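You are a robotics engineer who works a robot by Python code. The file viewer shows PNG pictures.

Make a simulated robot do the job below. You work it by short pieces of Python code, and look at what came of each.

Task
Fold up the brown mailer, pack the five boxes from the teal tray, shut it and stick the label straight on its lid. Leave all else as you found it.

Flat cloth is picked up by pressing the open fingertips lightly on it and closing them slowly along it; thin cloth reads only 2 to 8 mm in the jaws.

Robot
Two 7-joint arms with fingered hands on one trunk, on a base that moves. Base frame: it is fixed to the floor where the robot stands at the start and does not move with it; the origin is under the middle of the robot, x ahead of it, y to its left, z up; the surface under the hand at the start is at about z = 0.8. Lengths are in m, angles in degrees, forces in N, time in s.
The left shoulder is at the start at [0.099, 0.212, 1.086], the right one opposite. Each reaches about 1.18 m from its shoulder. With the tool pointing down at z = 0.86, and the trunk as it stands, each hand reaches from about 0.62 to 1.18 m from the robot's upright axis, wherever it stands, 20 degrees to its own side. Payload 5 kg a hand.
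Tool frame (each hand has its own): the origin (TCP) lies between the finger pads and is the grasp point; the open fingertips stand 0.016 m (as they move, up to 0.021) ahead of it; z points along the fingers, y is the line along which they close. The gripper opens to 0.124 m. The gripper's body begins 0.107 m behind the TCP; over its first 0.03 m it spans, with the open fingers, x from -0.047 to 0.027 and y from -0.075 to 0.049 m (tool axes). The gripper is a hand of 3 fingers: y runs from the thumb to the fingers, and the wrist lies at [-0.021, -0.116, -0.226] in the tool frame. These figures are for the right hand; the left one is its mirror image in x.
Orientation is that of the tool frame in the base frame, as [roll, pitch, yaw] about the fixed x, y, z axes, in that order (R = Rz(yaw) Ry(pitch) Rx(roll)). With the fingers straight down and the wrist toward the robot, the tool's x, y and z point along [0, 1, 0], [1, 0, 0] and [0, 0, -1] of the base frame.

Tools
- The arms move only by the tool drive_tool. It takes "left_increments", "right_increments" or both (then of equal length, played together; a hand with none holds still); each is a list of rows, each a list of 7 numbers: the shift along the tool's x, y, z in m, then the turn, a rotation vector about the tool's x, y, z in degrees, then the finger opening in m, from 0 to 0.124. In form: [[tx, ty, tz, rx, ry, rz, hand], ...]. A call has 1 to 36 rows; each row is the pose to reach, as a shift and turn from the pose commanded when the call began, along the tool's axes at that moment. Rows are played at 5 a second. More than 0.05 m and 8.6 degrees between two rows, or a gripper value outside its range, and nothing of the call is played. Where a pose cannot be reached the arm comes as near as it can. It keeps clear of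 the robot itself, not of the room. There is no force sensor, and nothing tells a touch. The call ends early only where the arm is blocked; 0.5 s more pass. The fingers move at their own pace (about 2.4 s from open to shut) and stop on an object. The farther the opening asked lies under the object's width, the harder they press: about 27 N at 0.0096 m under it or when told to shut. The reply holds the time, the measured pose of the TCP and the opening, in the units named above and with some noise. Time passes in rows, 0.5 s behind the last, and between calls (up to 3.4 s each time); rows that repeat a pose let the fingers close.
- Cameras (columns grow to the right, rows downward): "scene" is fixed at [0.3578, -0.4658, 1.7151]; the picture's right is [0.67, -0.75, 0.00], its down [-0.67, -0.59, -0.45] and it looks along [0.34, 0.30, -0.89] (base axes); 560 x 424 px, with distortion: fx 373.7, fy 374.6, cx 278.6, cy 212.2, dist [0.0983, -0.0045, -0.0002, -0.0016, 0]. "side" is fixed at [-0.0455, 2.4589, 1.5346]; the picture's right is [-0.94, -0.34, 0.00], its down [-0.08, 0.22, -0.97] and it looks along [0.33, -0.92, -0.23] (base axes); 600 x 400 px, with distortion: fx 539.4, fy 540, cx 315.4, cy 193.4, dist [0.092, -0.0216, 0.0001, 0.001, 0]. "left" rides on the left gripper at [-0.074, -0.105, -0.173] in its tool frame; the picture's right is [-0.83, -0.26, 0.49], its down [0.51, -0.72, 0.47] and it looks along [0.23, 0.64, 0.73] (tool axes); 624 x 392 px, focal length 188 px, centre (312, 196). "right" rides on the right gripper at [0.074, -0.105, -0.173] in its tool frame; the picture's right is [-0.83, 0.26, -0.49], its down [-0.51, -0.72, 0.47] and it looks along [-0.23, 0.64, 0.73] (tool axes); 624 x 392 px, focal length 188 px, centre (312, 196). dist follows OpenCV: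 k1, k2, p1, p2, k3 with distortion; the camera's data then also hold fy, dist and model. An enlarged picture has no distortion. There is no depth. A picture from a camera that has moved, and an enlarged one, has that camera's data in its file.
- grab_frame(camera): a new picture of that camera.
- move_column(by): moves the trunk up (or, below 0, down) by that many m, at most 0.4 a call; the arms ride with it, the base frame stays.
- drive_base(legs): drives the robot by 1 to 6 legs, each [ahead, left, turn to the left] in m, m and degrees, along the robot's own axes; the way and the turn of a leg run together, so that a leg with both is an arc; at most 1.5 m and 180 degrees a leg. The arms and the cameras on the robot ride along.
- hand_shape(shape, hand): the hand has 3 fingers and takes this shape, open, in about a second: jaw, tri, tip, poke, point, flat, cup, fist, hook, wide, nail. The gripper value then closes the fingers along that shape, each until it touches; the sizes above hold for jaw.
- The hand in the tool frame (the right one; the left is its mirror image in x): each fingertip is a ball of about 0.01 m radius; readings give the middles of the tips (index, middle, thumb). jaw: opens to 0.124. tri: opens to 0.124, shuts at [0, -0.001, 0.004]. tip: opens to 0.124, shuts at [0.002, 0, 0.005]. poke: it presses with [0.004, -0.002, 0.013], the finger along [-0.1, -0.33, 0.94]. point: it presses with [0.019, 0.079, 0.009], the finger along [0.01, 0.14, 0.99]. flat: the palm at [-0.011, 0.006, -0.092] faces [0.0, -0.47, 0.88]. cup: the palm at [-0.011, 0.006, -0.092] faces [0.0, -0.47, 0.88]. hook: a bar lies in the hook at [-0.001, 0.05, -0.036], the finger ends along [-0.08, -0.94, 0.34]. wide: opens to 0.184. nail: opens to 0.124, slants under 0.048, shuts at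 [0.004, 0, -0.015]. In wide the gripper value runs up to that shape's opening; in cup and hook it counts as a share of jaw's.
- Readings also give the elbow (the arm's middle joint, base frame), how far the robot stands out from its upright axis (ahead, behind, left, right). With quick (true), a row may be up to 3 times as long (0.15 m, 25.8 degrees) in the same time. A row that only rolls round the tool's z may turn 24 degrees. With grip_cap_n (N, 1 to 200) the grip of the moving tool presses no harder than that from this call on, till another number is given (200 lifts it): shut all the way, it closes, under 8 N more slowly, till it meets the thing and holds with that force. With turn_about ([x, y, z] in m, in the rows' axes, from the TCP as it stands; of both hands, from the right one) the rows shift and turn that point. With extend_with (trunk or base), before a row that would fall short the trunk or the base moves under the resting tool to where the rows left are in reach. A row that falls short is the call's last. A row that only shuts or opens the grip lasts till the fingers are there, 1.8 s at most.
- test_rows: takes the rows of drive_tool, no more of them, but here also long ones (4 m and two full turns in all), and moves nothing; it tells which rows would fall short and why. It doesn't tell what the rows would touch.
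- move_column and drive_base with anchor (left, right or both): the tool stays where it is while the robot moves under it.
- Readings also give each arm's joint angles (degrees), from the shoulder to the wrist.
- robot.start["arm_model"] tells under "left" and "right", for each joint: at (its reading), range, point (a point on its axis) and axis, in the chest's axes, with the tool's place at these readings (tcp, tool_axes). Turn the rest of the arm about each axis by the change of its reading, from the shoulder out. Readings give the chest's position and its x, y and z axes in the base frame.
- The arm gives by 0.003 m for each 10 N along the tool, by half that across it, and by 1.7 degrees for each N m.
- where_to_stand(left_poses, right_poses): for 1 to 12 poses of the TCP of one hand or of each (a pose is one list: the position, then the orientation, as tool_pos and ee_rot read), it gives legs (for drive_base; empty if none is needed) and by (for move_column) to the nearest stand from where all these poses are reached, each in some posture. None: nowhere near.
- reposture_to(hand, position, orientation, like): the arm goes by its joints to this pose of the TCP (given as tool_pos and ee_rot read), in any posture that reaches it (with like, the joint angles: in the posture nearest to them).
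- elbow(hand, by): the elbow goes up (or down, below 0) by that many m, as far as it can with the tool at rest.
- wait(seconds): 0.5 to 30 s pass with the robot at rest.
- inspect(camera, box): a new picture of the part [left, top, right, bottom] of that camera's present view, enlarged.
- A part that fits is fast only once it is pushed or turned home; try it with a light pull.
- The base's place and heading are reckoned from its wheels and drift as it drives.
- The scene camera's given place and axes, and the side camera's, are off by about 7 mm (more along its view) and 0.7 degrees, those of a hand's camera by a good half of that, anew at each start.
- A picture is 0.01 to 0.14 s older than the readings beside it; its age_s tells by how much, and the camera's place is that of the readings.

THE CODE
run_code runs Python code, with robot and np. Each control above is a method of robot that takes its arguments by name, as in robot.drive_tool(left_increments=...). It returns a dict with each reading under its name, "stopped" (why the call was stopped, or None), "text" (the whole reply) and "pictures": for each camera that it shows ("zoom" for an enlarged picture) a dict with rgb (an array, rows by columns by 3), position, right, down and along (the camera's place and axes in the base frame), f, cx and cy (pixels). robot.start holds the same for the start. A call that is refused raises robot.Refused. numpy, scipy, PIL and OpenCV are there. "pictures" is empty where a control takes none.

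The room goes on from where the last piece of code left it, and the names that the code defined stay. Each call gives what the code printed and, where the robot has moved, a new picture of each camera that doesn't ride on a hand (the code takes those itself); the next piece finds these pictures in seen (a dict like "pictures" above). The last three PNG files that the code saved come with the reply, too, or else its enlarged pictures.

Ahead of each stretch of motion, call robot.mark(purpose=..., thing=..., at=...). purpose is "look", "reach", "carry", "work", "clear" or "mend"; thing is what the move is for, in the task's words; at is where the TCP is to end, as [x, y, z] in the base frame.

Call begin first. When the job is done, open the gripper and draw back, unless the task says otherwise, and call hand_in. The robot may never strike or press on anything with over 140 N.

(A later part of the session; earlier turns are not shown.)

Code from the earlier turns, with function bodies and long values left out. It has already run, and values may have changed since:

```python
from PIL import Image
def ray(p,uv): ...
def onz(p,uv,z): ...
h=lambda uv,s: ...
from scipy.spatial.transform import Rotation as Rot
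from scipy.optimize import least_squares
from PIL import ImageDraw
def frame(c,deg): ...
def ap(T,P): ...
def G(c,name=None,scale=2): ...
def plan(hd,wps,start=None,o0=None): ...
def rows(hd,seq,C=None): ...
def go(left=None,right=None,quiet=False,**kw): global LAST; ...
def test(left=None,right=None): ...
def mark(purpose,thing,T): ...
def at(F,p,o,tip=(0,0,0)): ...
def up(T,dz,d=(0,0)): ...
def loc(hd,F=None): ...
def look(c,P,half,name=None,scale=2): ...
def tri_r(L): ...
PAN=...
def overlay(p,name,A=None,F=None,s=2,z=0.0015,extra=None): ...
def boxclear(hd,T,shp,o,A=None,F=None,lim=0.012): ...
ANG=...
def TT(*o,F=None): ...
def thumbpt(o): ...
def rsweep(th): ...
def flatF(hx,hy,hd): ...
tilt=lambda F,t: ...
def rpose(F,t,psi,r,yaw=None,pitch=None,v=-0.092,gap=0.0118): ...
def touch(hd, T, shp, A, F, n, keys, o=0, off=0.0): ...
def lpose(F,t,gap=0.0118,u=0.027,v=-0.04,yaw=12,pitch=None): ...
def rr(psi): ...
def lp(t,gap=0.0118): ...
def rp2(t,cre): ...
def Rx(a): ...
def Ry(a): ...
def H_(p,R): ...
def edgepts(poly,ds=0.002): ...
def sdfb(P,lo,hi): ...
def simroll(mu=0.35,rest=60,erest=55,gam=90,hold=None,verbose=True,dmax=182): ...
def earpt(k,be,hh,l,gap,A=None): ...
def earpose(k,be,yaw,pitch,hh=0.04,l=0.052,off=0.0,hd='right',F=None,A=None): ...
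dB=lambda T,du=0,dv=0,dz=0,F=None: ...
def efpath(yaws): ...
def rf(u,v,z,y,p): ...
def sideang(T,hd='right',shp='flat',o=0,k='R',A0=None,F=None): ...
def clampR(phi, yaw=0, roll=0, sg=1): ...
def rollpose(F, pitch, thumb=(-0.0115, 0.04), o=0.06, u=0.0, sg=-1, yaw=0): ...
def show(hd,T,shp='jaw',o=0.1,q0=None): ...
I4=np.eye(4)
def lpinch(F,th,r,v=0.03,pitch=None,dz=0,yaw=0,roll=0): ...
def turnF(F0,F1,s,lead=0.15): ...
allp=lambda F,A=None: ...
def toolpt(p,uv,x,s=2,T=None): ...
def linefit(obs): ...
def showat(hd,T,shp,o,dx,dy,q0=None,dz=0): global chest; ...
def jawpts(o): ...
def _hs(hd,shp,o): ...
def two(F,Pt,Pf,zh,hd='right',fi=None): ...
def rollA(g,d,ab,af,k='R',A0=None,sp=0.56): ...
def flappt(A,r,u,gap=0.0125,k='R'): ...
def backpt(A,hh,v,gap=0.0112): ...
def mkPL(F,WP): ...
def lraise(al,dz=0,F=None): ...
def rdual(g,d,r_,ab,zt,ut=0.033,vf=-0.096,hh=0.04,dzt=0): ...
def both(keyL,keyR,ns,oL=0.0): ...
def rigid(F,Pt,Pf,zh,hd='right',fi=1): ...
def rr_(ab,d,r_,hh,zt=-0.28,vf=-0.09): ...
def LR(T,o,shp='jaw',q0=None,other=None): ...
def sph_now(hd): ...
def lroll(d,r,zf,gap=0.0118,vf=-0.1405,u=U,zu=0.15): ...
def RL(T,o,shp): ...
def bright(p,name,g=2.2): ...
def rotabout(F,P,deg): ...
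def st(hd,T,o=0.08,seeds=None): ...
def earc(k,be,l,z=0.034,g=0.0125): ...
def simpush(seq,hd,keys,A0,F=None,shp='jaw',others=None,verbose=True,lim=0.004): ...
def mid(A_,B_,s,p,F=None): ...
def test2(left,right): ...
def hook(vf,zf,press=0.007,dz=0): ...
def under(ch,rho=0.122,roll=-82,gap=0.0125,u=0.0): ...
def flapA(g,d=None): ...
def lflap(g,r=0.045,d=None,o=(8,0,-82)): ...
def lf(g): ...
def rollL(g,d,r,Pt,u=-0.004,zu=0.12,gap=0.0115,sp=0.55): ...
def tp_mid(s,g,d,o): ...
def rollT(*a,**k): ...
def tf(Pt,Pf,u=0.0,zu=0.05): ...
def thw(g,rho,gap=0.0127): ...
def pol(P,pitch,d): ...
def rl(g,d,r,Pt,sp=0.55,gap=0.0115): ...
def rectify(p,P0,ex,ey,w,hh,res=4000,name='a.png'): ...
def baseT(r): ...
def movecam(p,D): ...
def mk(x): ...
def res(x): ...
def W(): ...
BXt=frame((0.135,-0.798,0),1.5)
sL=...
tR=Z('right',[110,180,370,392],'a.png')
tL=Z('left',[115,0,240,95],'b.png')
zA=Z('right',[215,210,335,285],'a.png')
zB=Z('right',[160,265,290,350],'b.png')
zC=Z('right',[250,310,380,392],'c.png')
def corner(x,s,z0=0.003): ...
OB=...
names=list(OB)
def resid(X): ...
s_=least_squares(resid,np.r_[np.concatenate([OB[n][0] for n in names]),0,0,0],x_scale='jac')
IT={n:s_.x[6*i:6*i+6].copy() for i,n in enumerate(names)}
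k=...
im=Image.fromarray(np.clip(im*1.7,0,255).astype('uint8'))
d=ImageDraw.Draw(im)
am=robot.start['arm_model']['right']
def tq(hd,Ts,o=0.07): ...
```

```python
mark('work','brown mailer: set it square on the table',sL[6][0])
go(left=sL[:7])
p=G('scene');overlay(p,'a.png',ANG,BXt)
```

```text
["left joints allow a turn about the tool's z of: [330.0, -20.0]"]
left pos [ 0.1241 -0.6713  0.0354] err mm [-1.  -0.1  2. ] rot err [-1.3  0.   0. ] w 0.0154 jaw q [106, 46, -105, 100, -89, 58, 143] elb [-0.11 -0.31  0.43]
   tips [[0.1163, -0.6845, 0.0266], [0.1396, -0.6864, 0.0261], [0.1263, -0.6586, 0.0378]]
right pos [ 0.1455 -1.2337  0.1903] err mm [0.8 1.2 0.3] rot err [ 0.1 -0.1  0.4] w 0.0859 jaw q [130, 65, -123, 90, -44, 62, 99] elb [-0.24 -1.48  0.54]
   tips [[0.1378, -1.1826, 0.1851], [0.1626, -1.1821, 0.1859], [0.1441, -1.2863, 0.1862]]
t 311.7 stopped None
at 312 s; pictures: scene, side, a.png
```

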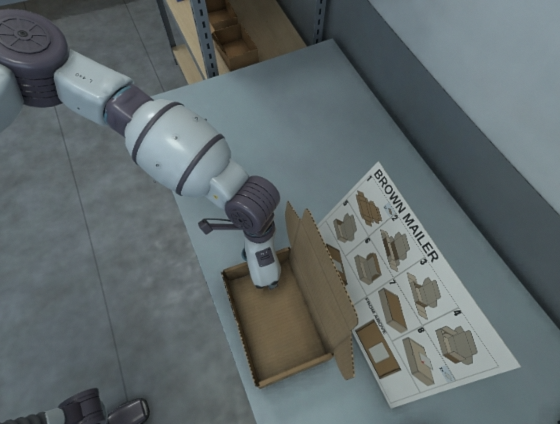

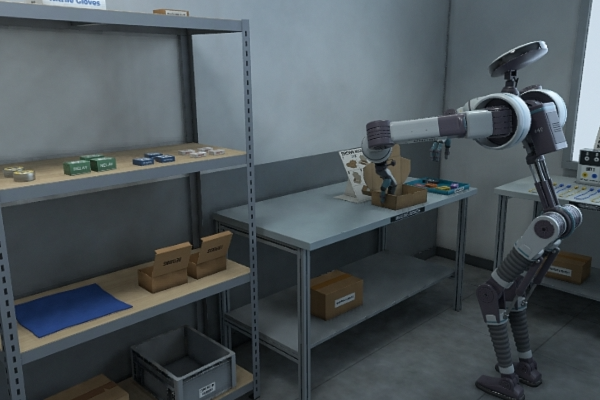

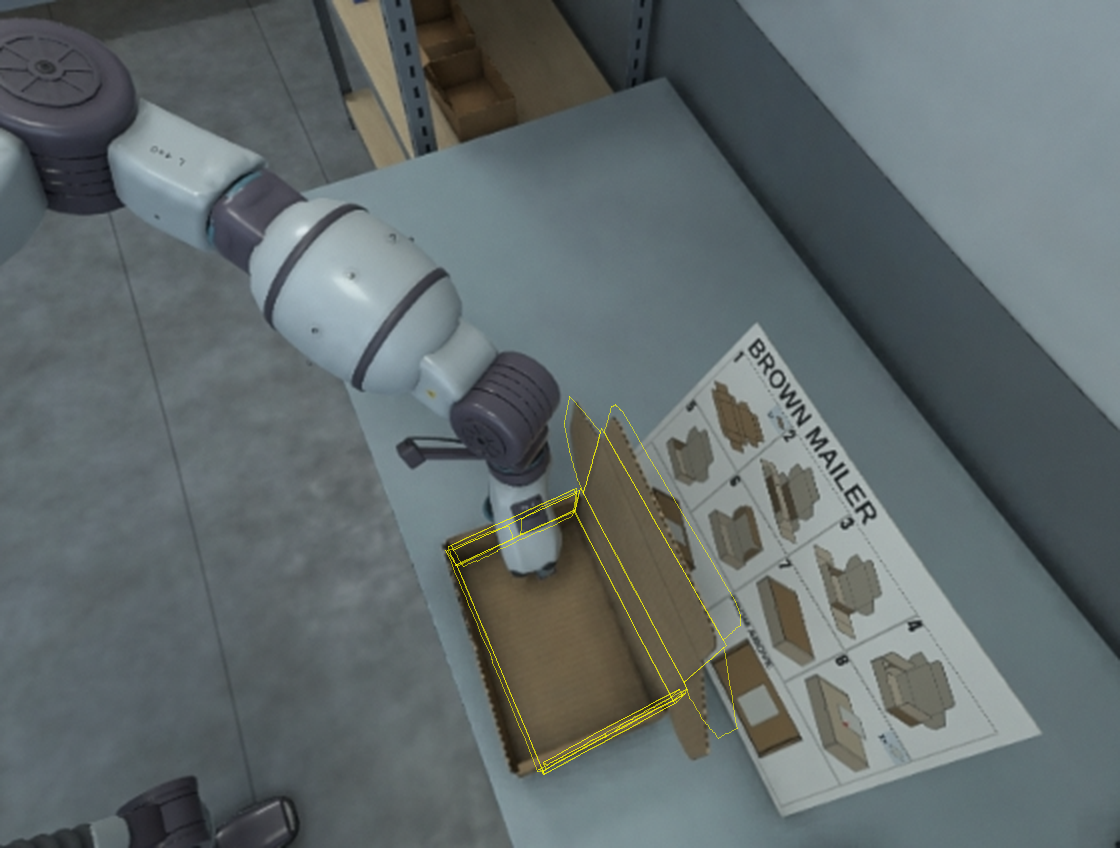

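```python
BX=frame([0.121,-0.798,0],-3)
T5=at(I4,(0.10,-0.55,0.16),(-75,0,0))
s=plan('left',[(sL[10][0],0.046,0.01),(sL[14][0],0.054,0.02),(up(sL[14][0],0.02,(0,0.03)),0.057,0.025),(T5,0.06,0.03)])
print([boxclear('left',T,'jaw',o,lim=0.002) for T,o in s])
test(left=s)
mark('clear','brown mailer: left side wall',T5)
go(left=s)
pS=look('scene',BX[:3,3]+[0,0,0.08],0.22,'a.png');pL=G('left','b.png');pR=look('right',BX[:3,3]+[0,0,0.06],0.2,'c.png')
```

```text
[{'efL': (-3, (-9, 13, 5)), 'ebL': (-4, (16, 13, 5)), 'sideL': (-1, (16, 13, 5)), 'innerL': (-8, (16, 13, 5))}, {'ebL': (1, (16, 18, 5)), 'innerL': (-2, (16, 18, 5))}, {}, {}, {}, {}, {}, {}, {}, {}, {}, {}, {}, {}]
left_increments 14 every row is in reach
left fingertips at the last pose, as now bent (base frame): [[0.573, -0.125, 0.955], [0.595, -0.131, 0.956], [0.587, -0.1, 0.956]]
["left joints allow a turn about the tool's z of: [320.0, -20.0]"]
left pos [ 0.0991 -0.5485  0.1584] err mm [-0.9  1.5 -1.6] rot err [-0.8  0.2  0.4] w 0.0599 jaw q [106, 71, -94, 107, -67, 53, 131] elb [-0.28 -0.2   0.46]
   tips [[0.1005, -0.5896, 0.1537], [0.1248, -0.583, 0.1536], [0.0885, -0.5106, 0.1531]]
right pos [ 0.1458 -1.2336  0.1901] err mm [1.1 1.3 0.1] rot err [ 0.1 -0.1  0.4] w 0.0859 jaw q [131, 65, -123, 91, -44, 62, 99] elb [-0.24 -1.48  0.54]
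   tips [[0.1382, -1.1824, 0.1849], [0.1629, -1.1819, 0.1857], [0.1445, -1.2861, 0.186]]
t 315.0 stopped None
at 315 s; pictures: scene, side, a.png, b.png, c.png
```

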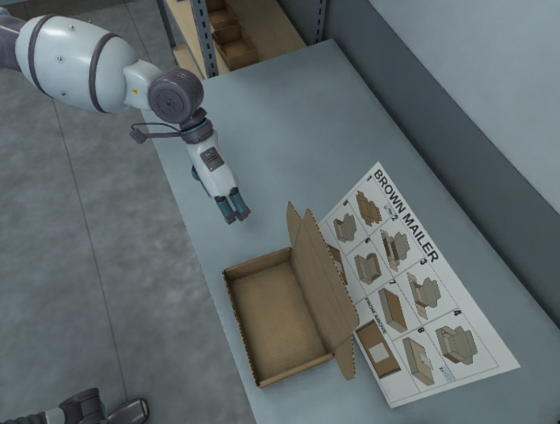

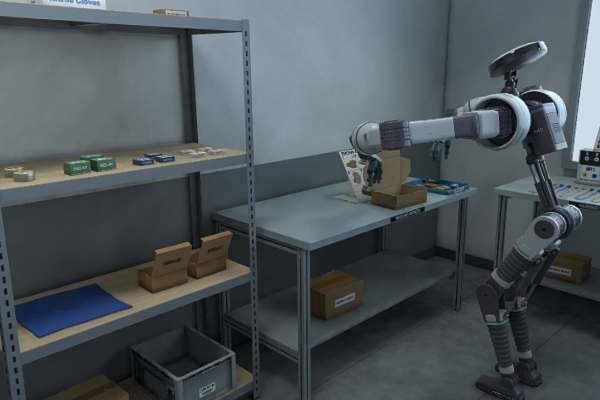

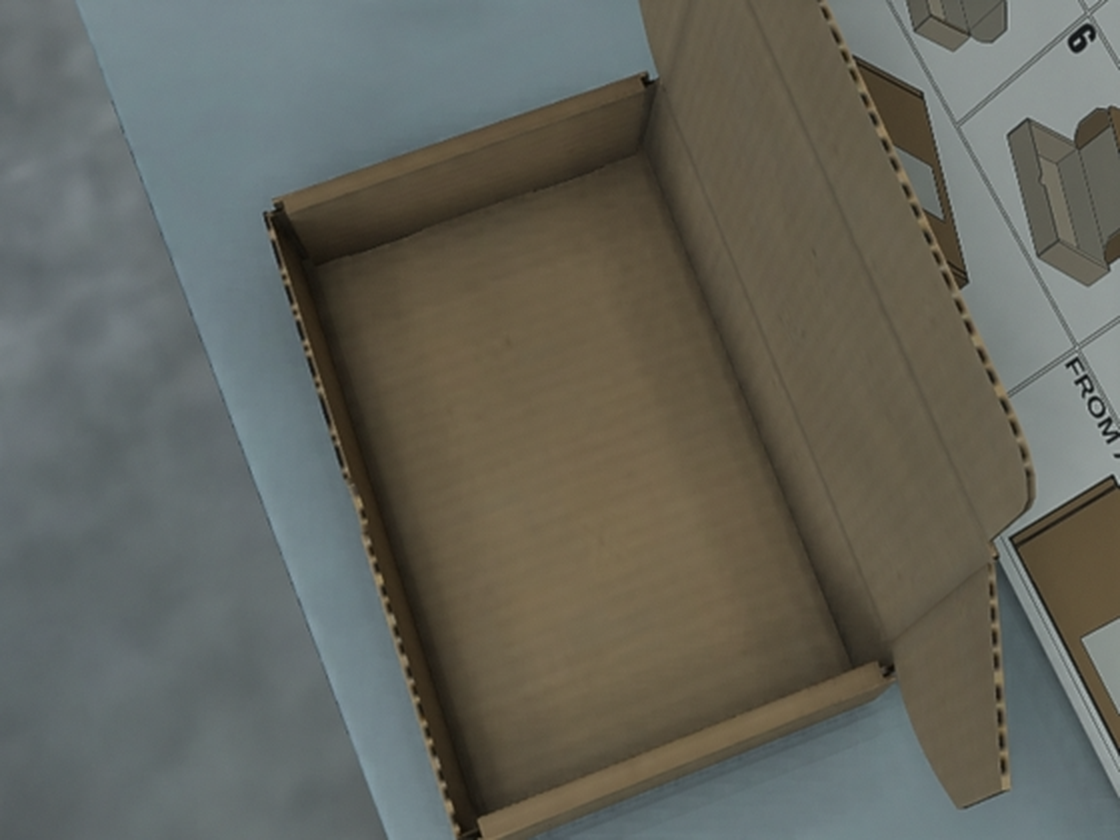

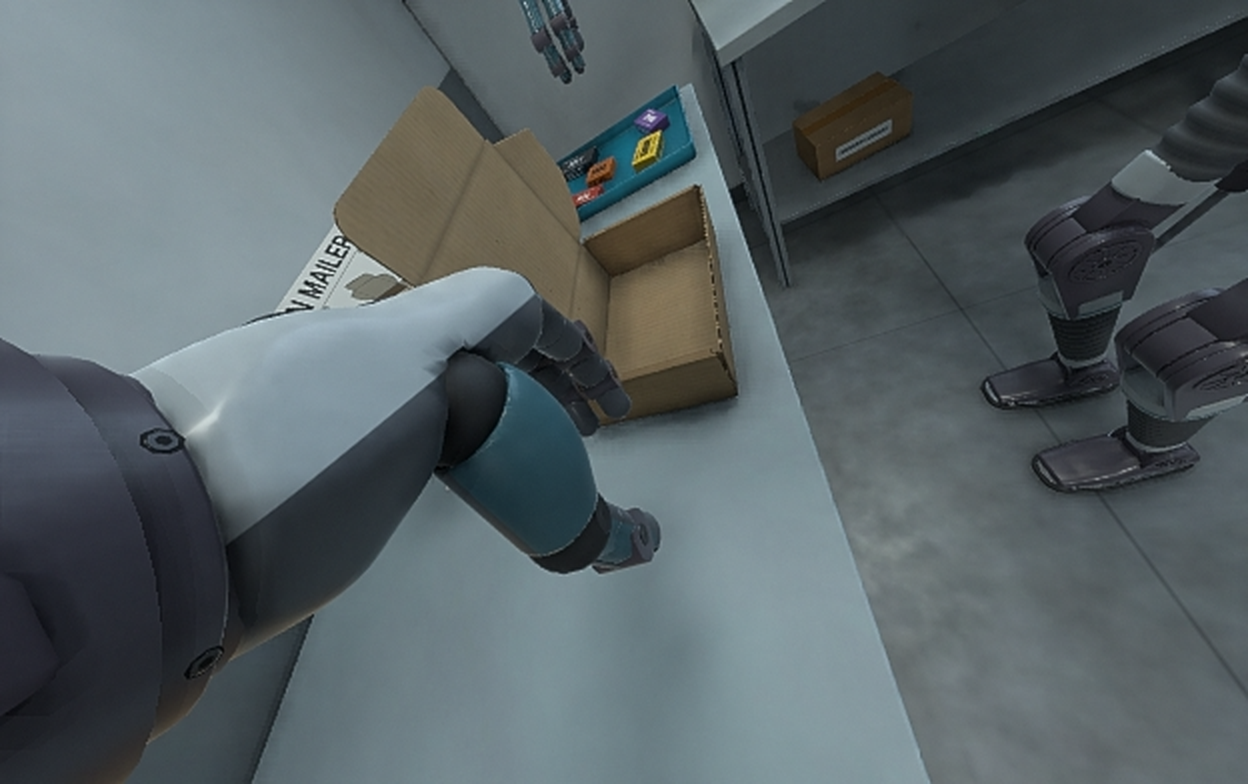

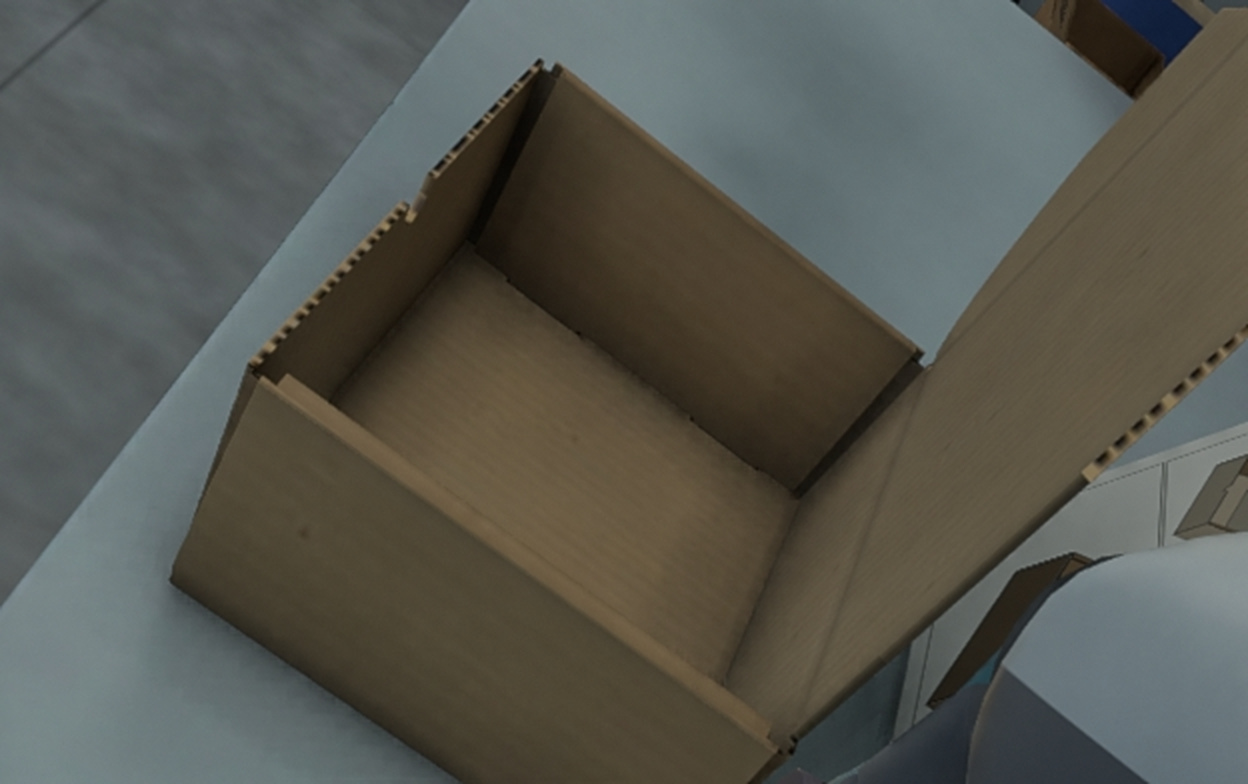

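```python
a=look('right',ap(BX,np.array([0,0.12,0.01])),0.09);bright(a,'a.png',1.9)
b=look('left',ap(BX,np.array([0,-0.12,0.01])),0.10);bright(b,'b.png',1.9)
overlay(pS,'c.png')
```

```text
at 315 s; pictures: a.png, b.png, c.png
```

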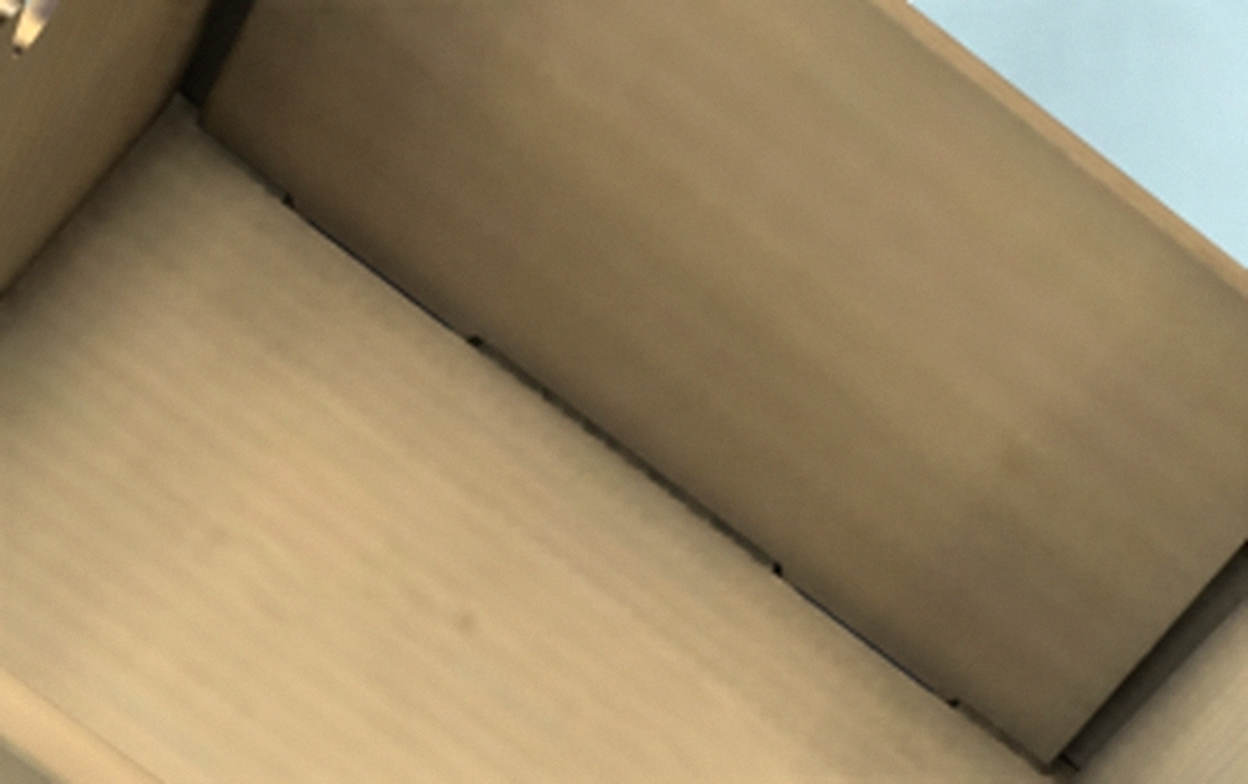

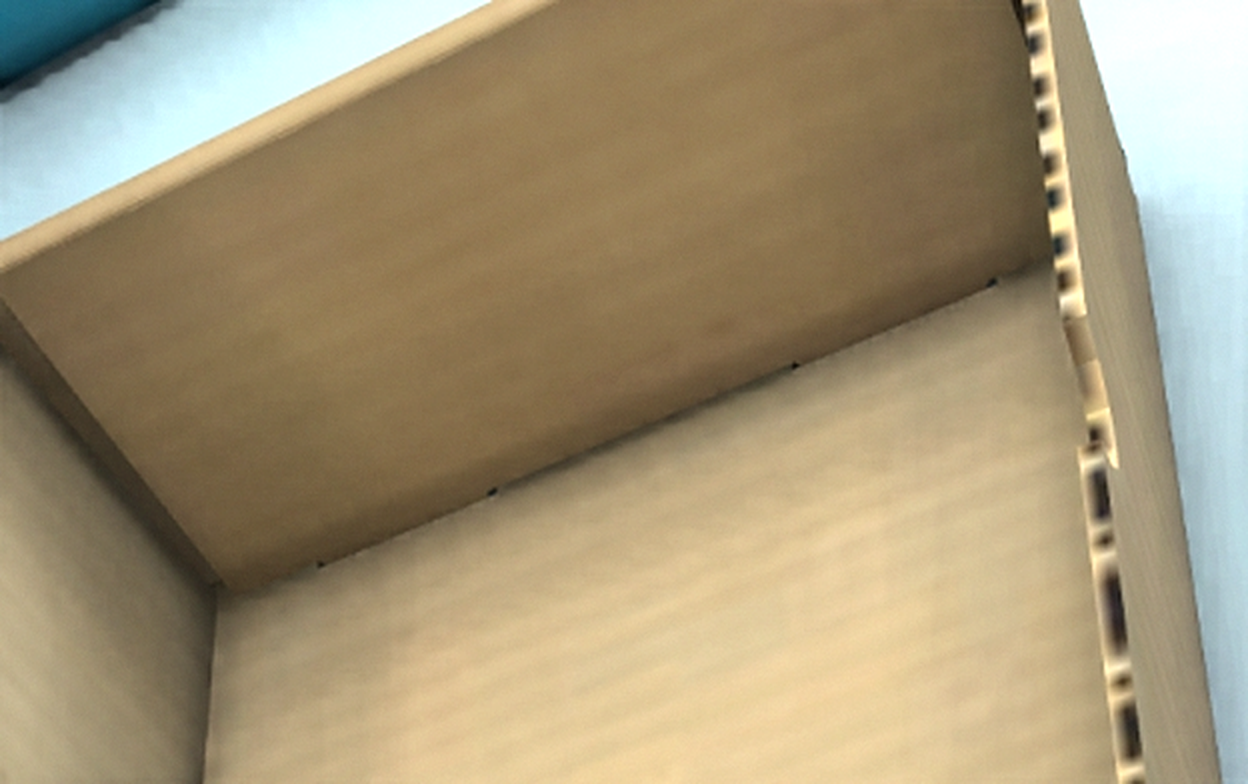

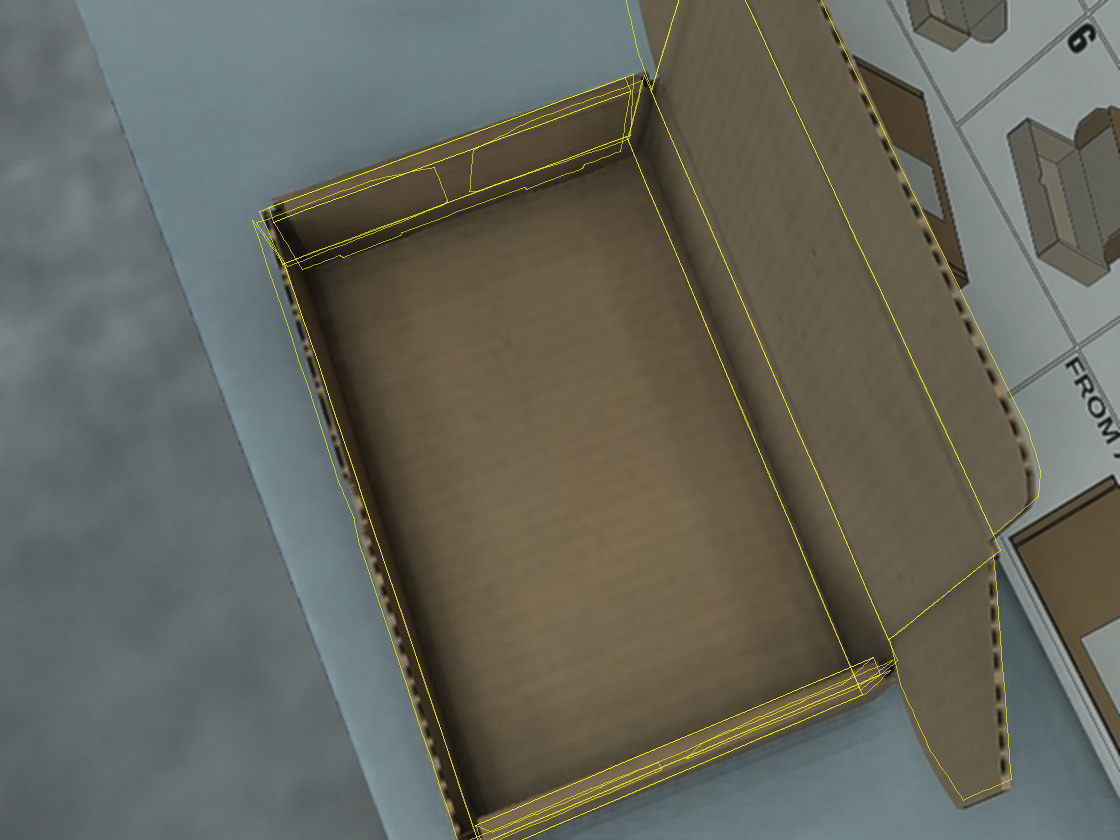

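```python
def wallview(c,sg,u0,u1,name=None,res=12000):
    P=ap(BX,np.array([(u0+u1)/2,sg*0.12,0.005]));p=look(c,P,0.05)
    im=rectify(p,ap(BX,np.array([u0,sg*0.12,0.02])),BX[:3,0],(0,0,-1),u1-u0,0.03,res,None);return np.clip(im*1.0/np.percentile(im,95)*230,0,255).astype('uint8')
ims=[wallview('right',1,-0.085,0.0),wallview('right',1,0.0,0.085),wallview('scene',1,-0.085,0.0)];Image.fromarray(np.vstack([i[:,:1020] for i in ims])).save('a.png')
ims=[wallview('left',-1,-0.085,0.0),wallview('left',-1,0.0,0.085),wallview('scene',1,0.0,0.085)];Image.fromarray(np.vstack([i[:,:1020] for i in ims])).save('b.png')
print(PAN['innerL'],PAN['spineL'],PAN['sideL'])
```

```text
('spineL', (0, 0.208, 0.0015), (1, 0, 0), [(-0.079, 0.208), (-0.0755, 0.279), (-0.058, 0.279), (-0.057, 0.2825), (-0.03, 0.2825), (-0.029, 0.279), (0.029, 0.279), (0.03, 0.2825), (0.057, 0.2825), (0.058, 0.279), (0.0755, 0.279), (0.079, 0.208)]) ('sideL', (0, 0.2015, 0.0015), (1, 0, 0), [(-0.079, 0.2015), (-0.079, 0.208), (0.079, 0.208), (0.079, 0.2015)]) ('base', (0, 0.128, 0.0015), (1, 0, 0), [(-0.083, 0.128), (-0.083, 0.2015), (0.083, 0.2015), (0.083, 0.128)])
at 315 s; pictures: a.png, b.png
```

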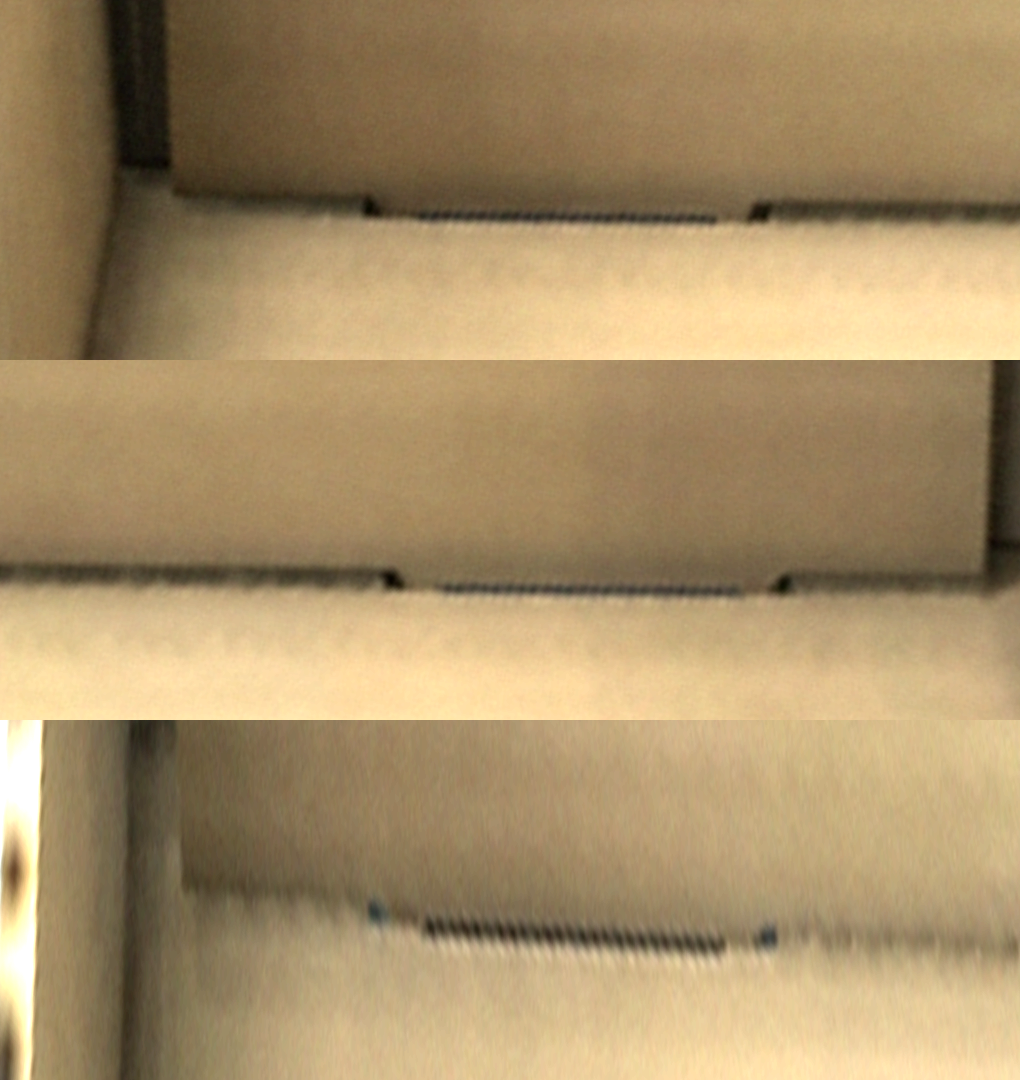

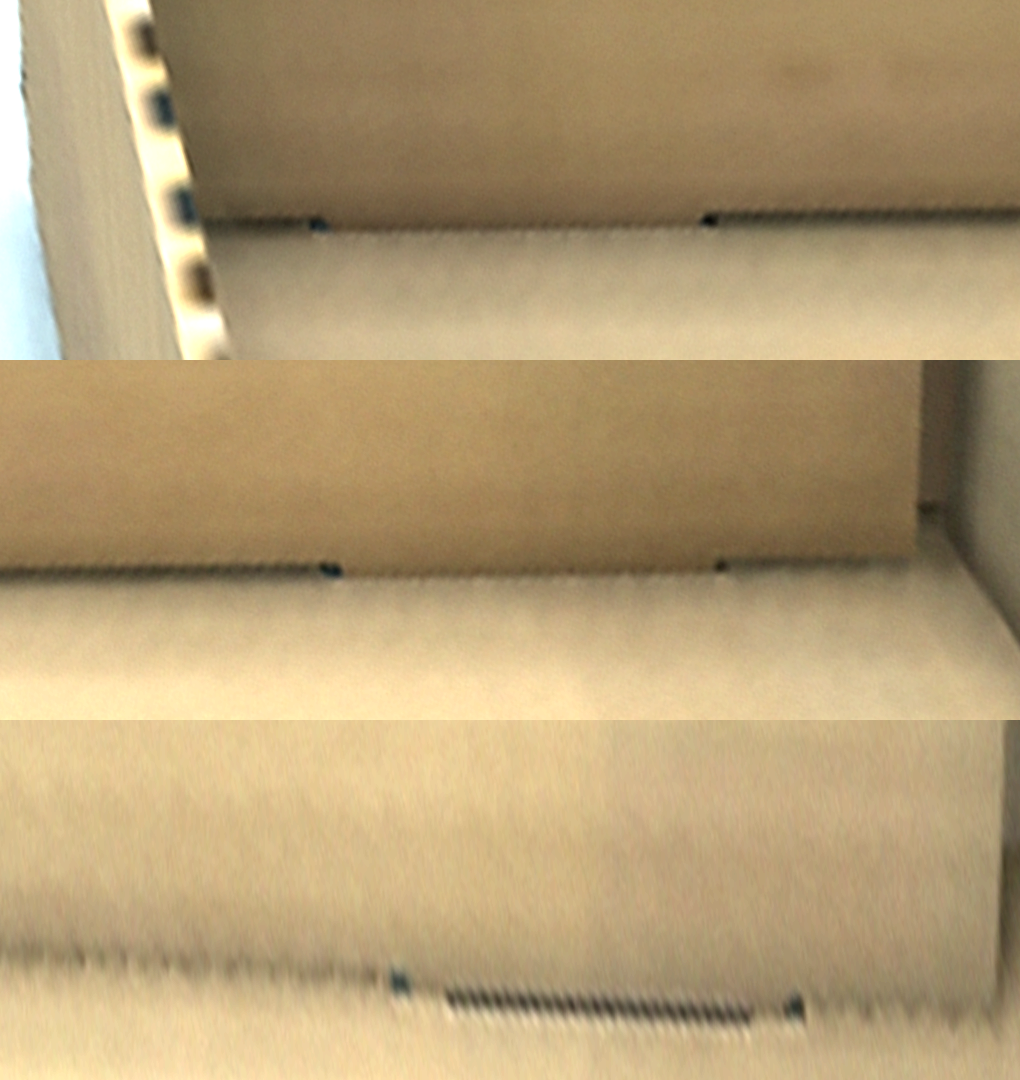

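```python
BX=frame([0.1245,-0.798,0],-4.3)
def topview(c,sg,res=6000):
    p=look(c,ap(BX,np.array([0,sg*0.124,0.07])),0.11)
    im=rectify(p,ap(BX,np.array([-0.095,sg*0.124+0.02,0.0765])),BX[:3,0],-BX[:3,1],0.19,0.04,res,None)
    im=Image.fromarray(np.clip(im*1.0/np.percentile(im,95)*230,0,255).astype('uint8'));d=ImageDraw.Draw(im)
    for v_ in (0.120,0.1295):
        y=(sg*0.124+0.02-sg*v_)*res
        for x in range(0,1140,60): d.line([(x,y),(x+10,y)],fill='red')
    return np.array(im)
Image.fromarray(np.vstack([topview(c,1) for c in('scene','right','left')])).save('a.png')
Image.fromarray(np.vstack([topview(c,-1) for c in('scene','right','left')])).save('b.png')
```

```text
at 315 s; pictures: a.png, b.png
```

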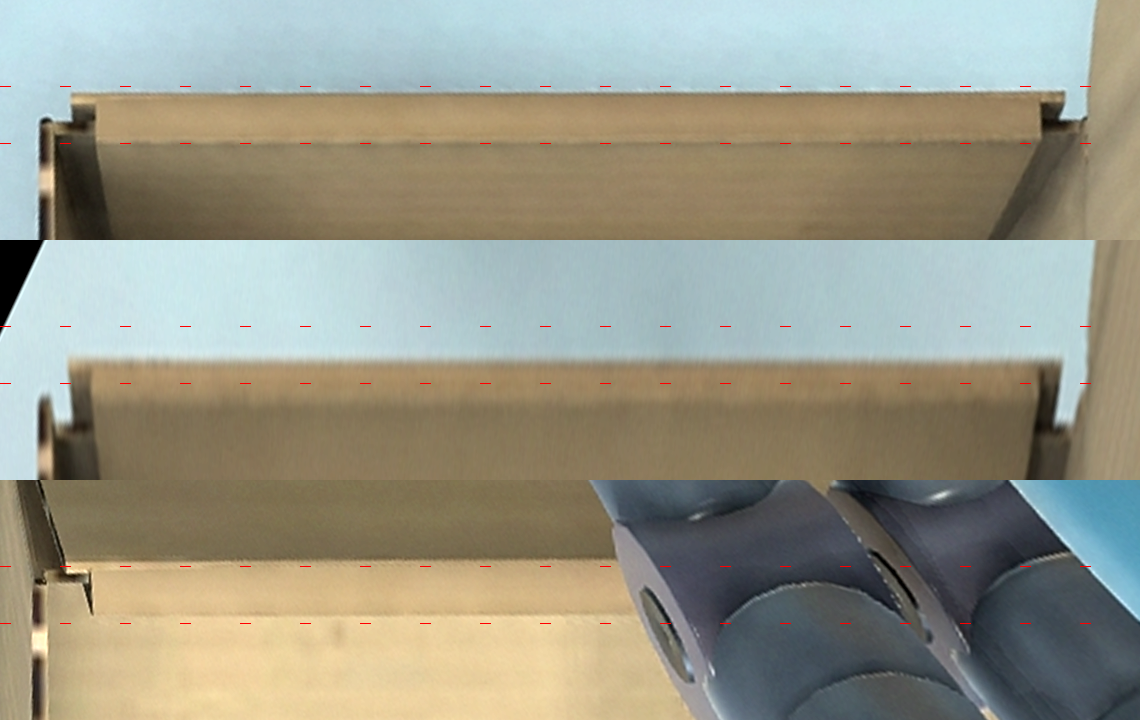

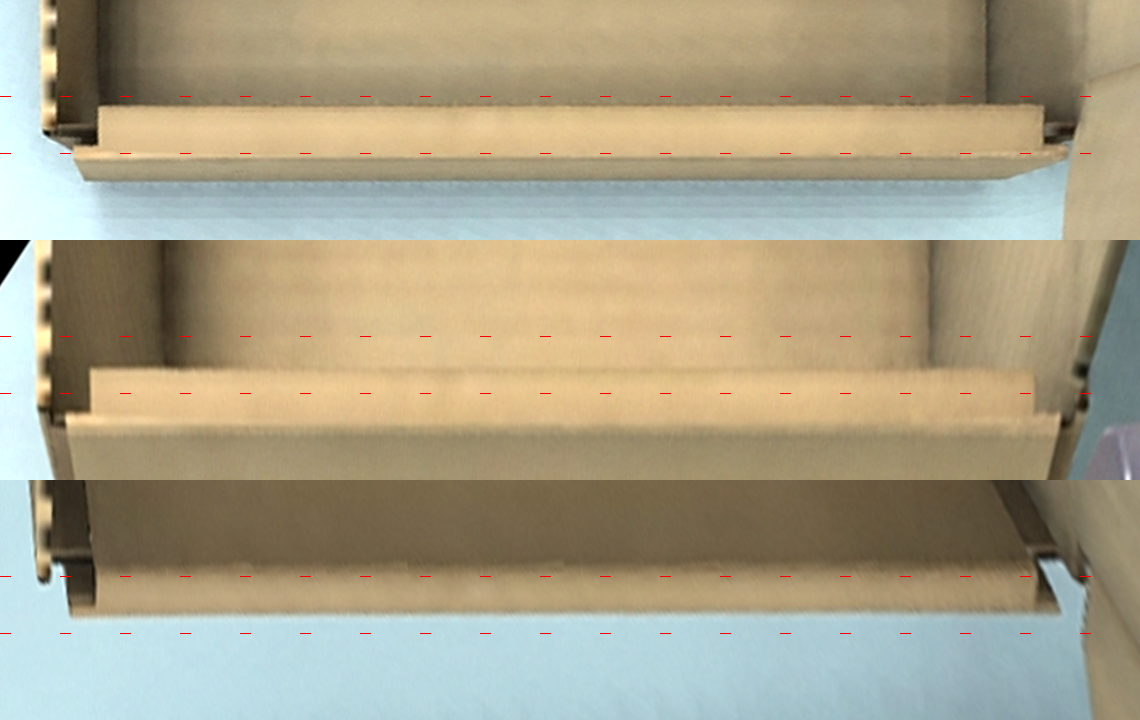

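```python
o=0.055;th,fs=jawpts(o);ftL=(fs[0][3]+fs[1][3])/2*np.array([-1,1,1])
def Pp(z,v=0.1205): return at(BX,(0,v,z),(-90,0,0),ftL)
s=plan('left',[(Pp(0.115,0.128),o,0.03),(Pp(0.09),o,0.015),(Pp(0.0745),o,0.005)])
print([boxclear('left',T,'jaw',o_,lim=0.004) for T,o_ in s]);test(left=s)
mark('work','brown mailer: press the left tabs home',s[-1][0])
go(left=s,grip_cap_n=200);print(loc('left'))
ims=[wallview('right',1,-0.085,0.0),wallview('right',1,0.0,0.085),wallview('scene',1,-0.085,0.0)];Image.fromarray(np.vstack([i[:,:1020] for i in ims])).save('a.png')
b=look('left',ap(BX,np.array([0,0.12,0.075])),0.07,'b.png')
```

```text
[{}, {}, {}, {}, {}, {}, {'sideL': (2, (-9, 37, 5)), 'spineL': (-1, (-9, 37, 5)), 'innerL': (-1, (-9, 37, 5))}, {'sideL': (-2, (-9, 38, 5)), 'spineL': (-5, (-9, 38, 5)), 'innerL': (-5, (-9, 38, 5))}, {'efL': (3, (-9, 38, 5)), 'ebL': (1, (16, 38, 5)), 'sideL': (-4, (-9, 38, 5)), 'spineL': (-9, (-9, 38, 5)), 'innerL': (-9, (-9, 38, 5))}, {'efL': (1, (-9, 38, 5)), 'ebL': (-1, (16, 38, 5)), 'sideL': (-4, (-9, 38, 5)), 'spineL': (-10, (-9, 38, 5)), 'innerL': (-10, (-9, 38, 5))}]
left_increments 10 every row is in reach
left fingertips at the last pose, as now bent (base frame): [[0.548, -0.239, 0.874], [0.57, -0.251, 0.874], [0.595, -0.173, 0.874]]
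["left joints allow a turn about the tool's z of: [310.0, -40.0]"]
left pos [ 0.131  -0.6411  0.0893] err mm [-1.8 -0.9 10. ] rot err [-1.7 -0.5  0.2] w 0.0554 jaw q [100, 56, -94, 97, -63, 55, 113] elb [-0.18 -0.26  0.42]
   tips [[0.1209, -0.6781, 0.0854], [0.1432, -0.6779, 0.0872], [0.1338, -0.603, 0.0842]]
right pos [ 0.1442 -1.2342  0.1898] err mm [-0.6  0.7 -0.2] rot err [ 0.1 -0.1  0.4] w 0.0859 jaw q [130, 65, -123, 90, -44, 62, 99] elb [-0.24 -1.48  0.54]
   tips [[0.1365, -1.1831, 0.1846], [0.1612, -1.1826, 0.1854], [0.1428, -1.2868, 0.1857]]
t 317.5 stopped None
[[-0.0126  0.1193  0.0854]
 [ 0.0097  0.1212  0.0872]
 [-0.0053  0.1952  0.0842]]
at 317 s; pictures: scene, side, a.png, b.png
```

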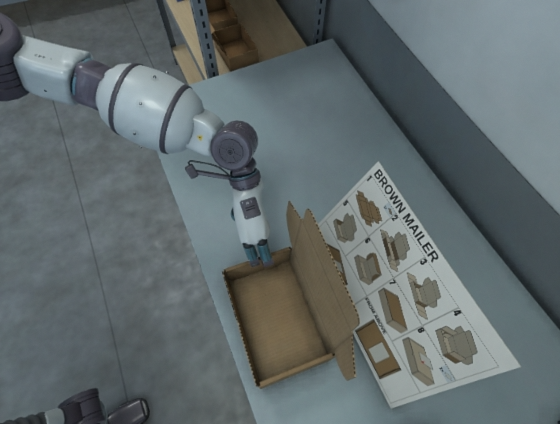

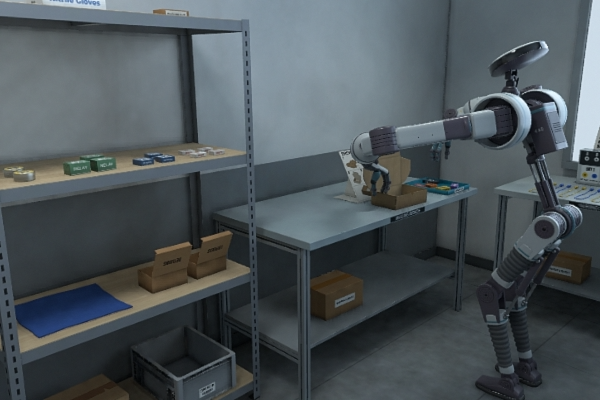

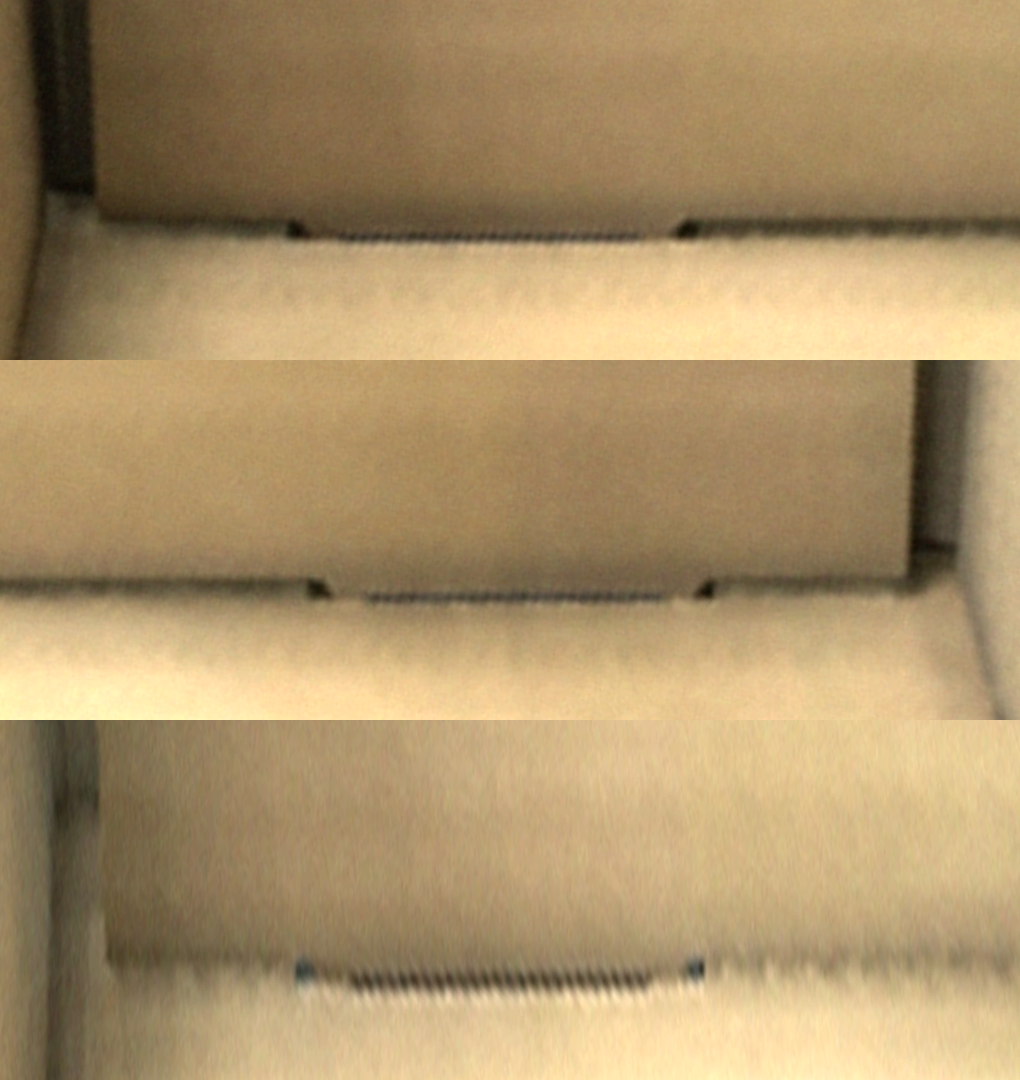

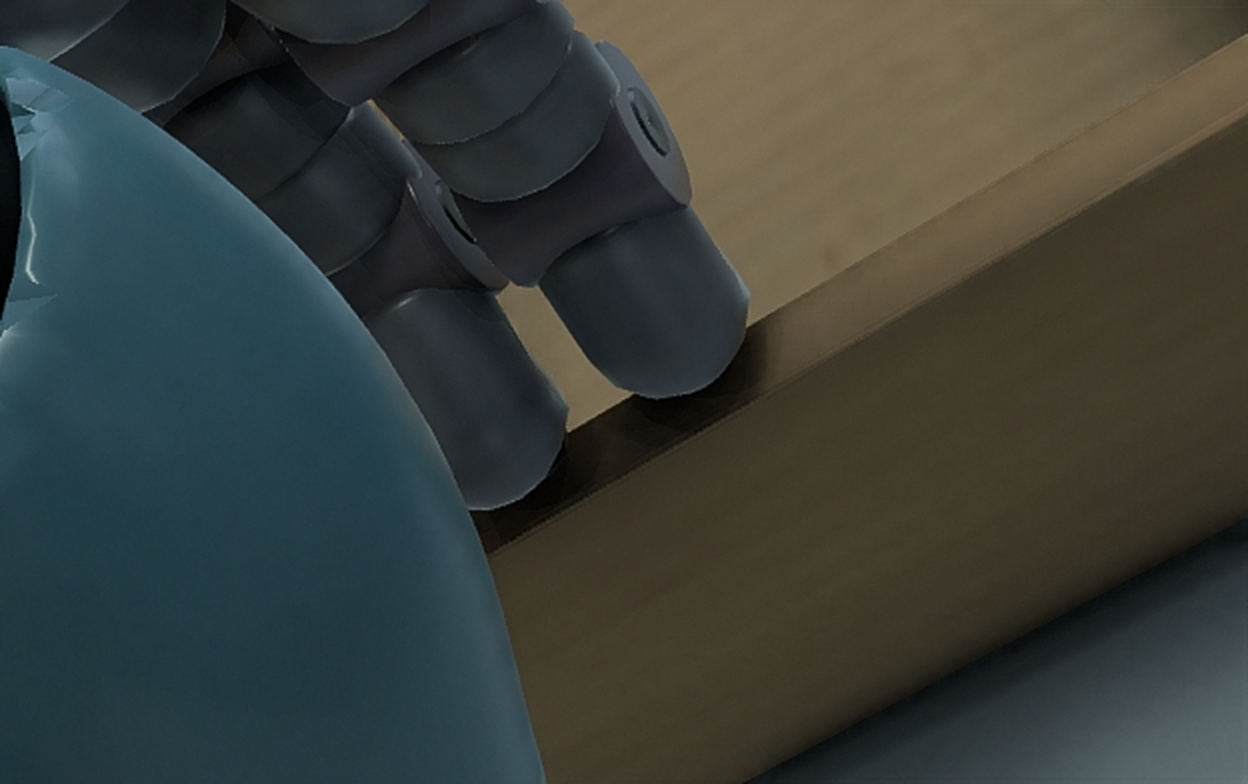

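```python
ks=[k for k,v in list(globals().items()) if isinstance(v,dict) and 'rgb' in v and not k.startswith('_')]
print(len(ks))
th_=[]
for k in ks[-60:]:
    im=Image.fromarray(globals()[k]['rgb']).resize((208,131));ImageDraw.Draw(im).text((3,3),k,fill='red');th_.append(np.array(im))
while len(th_)%6: th_.append(th_[0]*0)
Image.fromarray(np.vstack([np.hstack(th_[i:i+6]) for i in range(0,len(th_),6)])).save('a.png')
p=look('right',ap(BX,np.array([-0.044,0.12,0.005])),0.025);bright(p,'b.png',2.2)
p=look('scene',ap(BX,np.array([-0.044,0.12,0.005])),0.025);bright(p,'c.png',2.2)
```

```text
51
at 317 s; pictures: a.png, b.png, c.png
```

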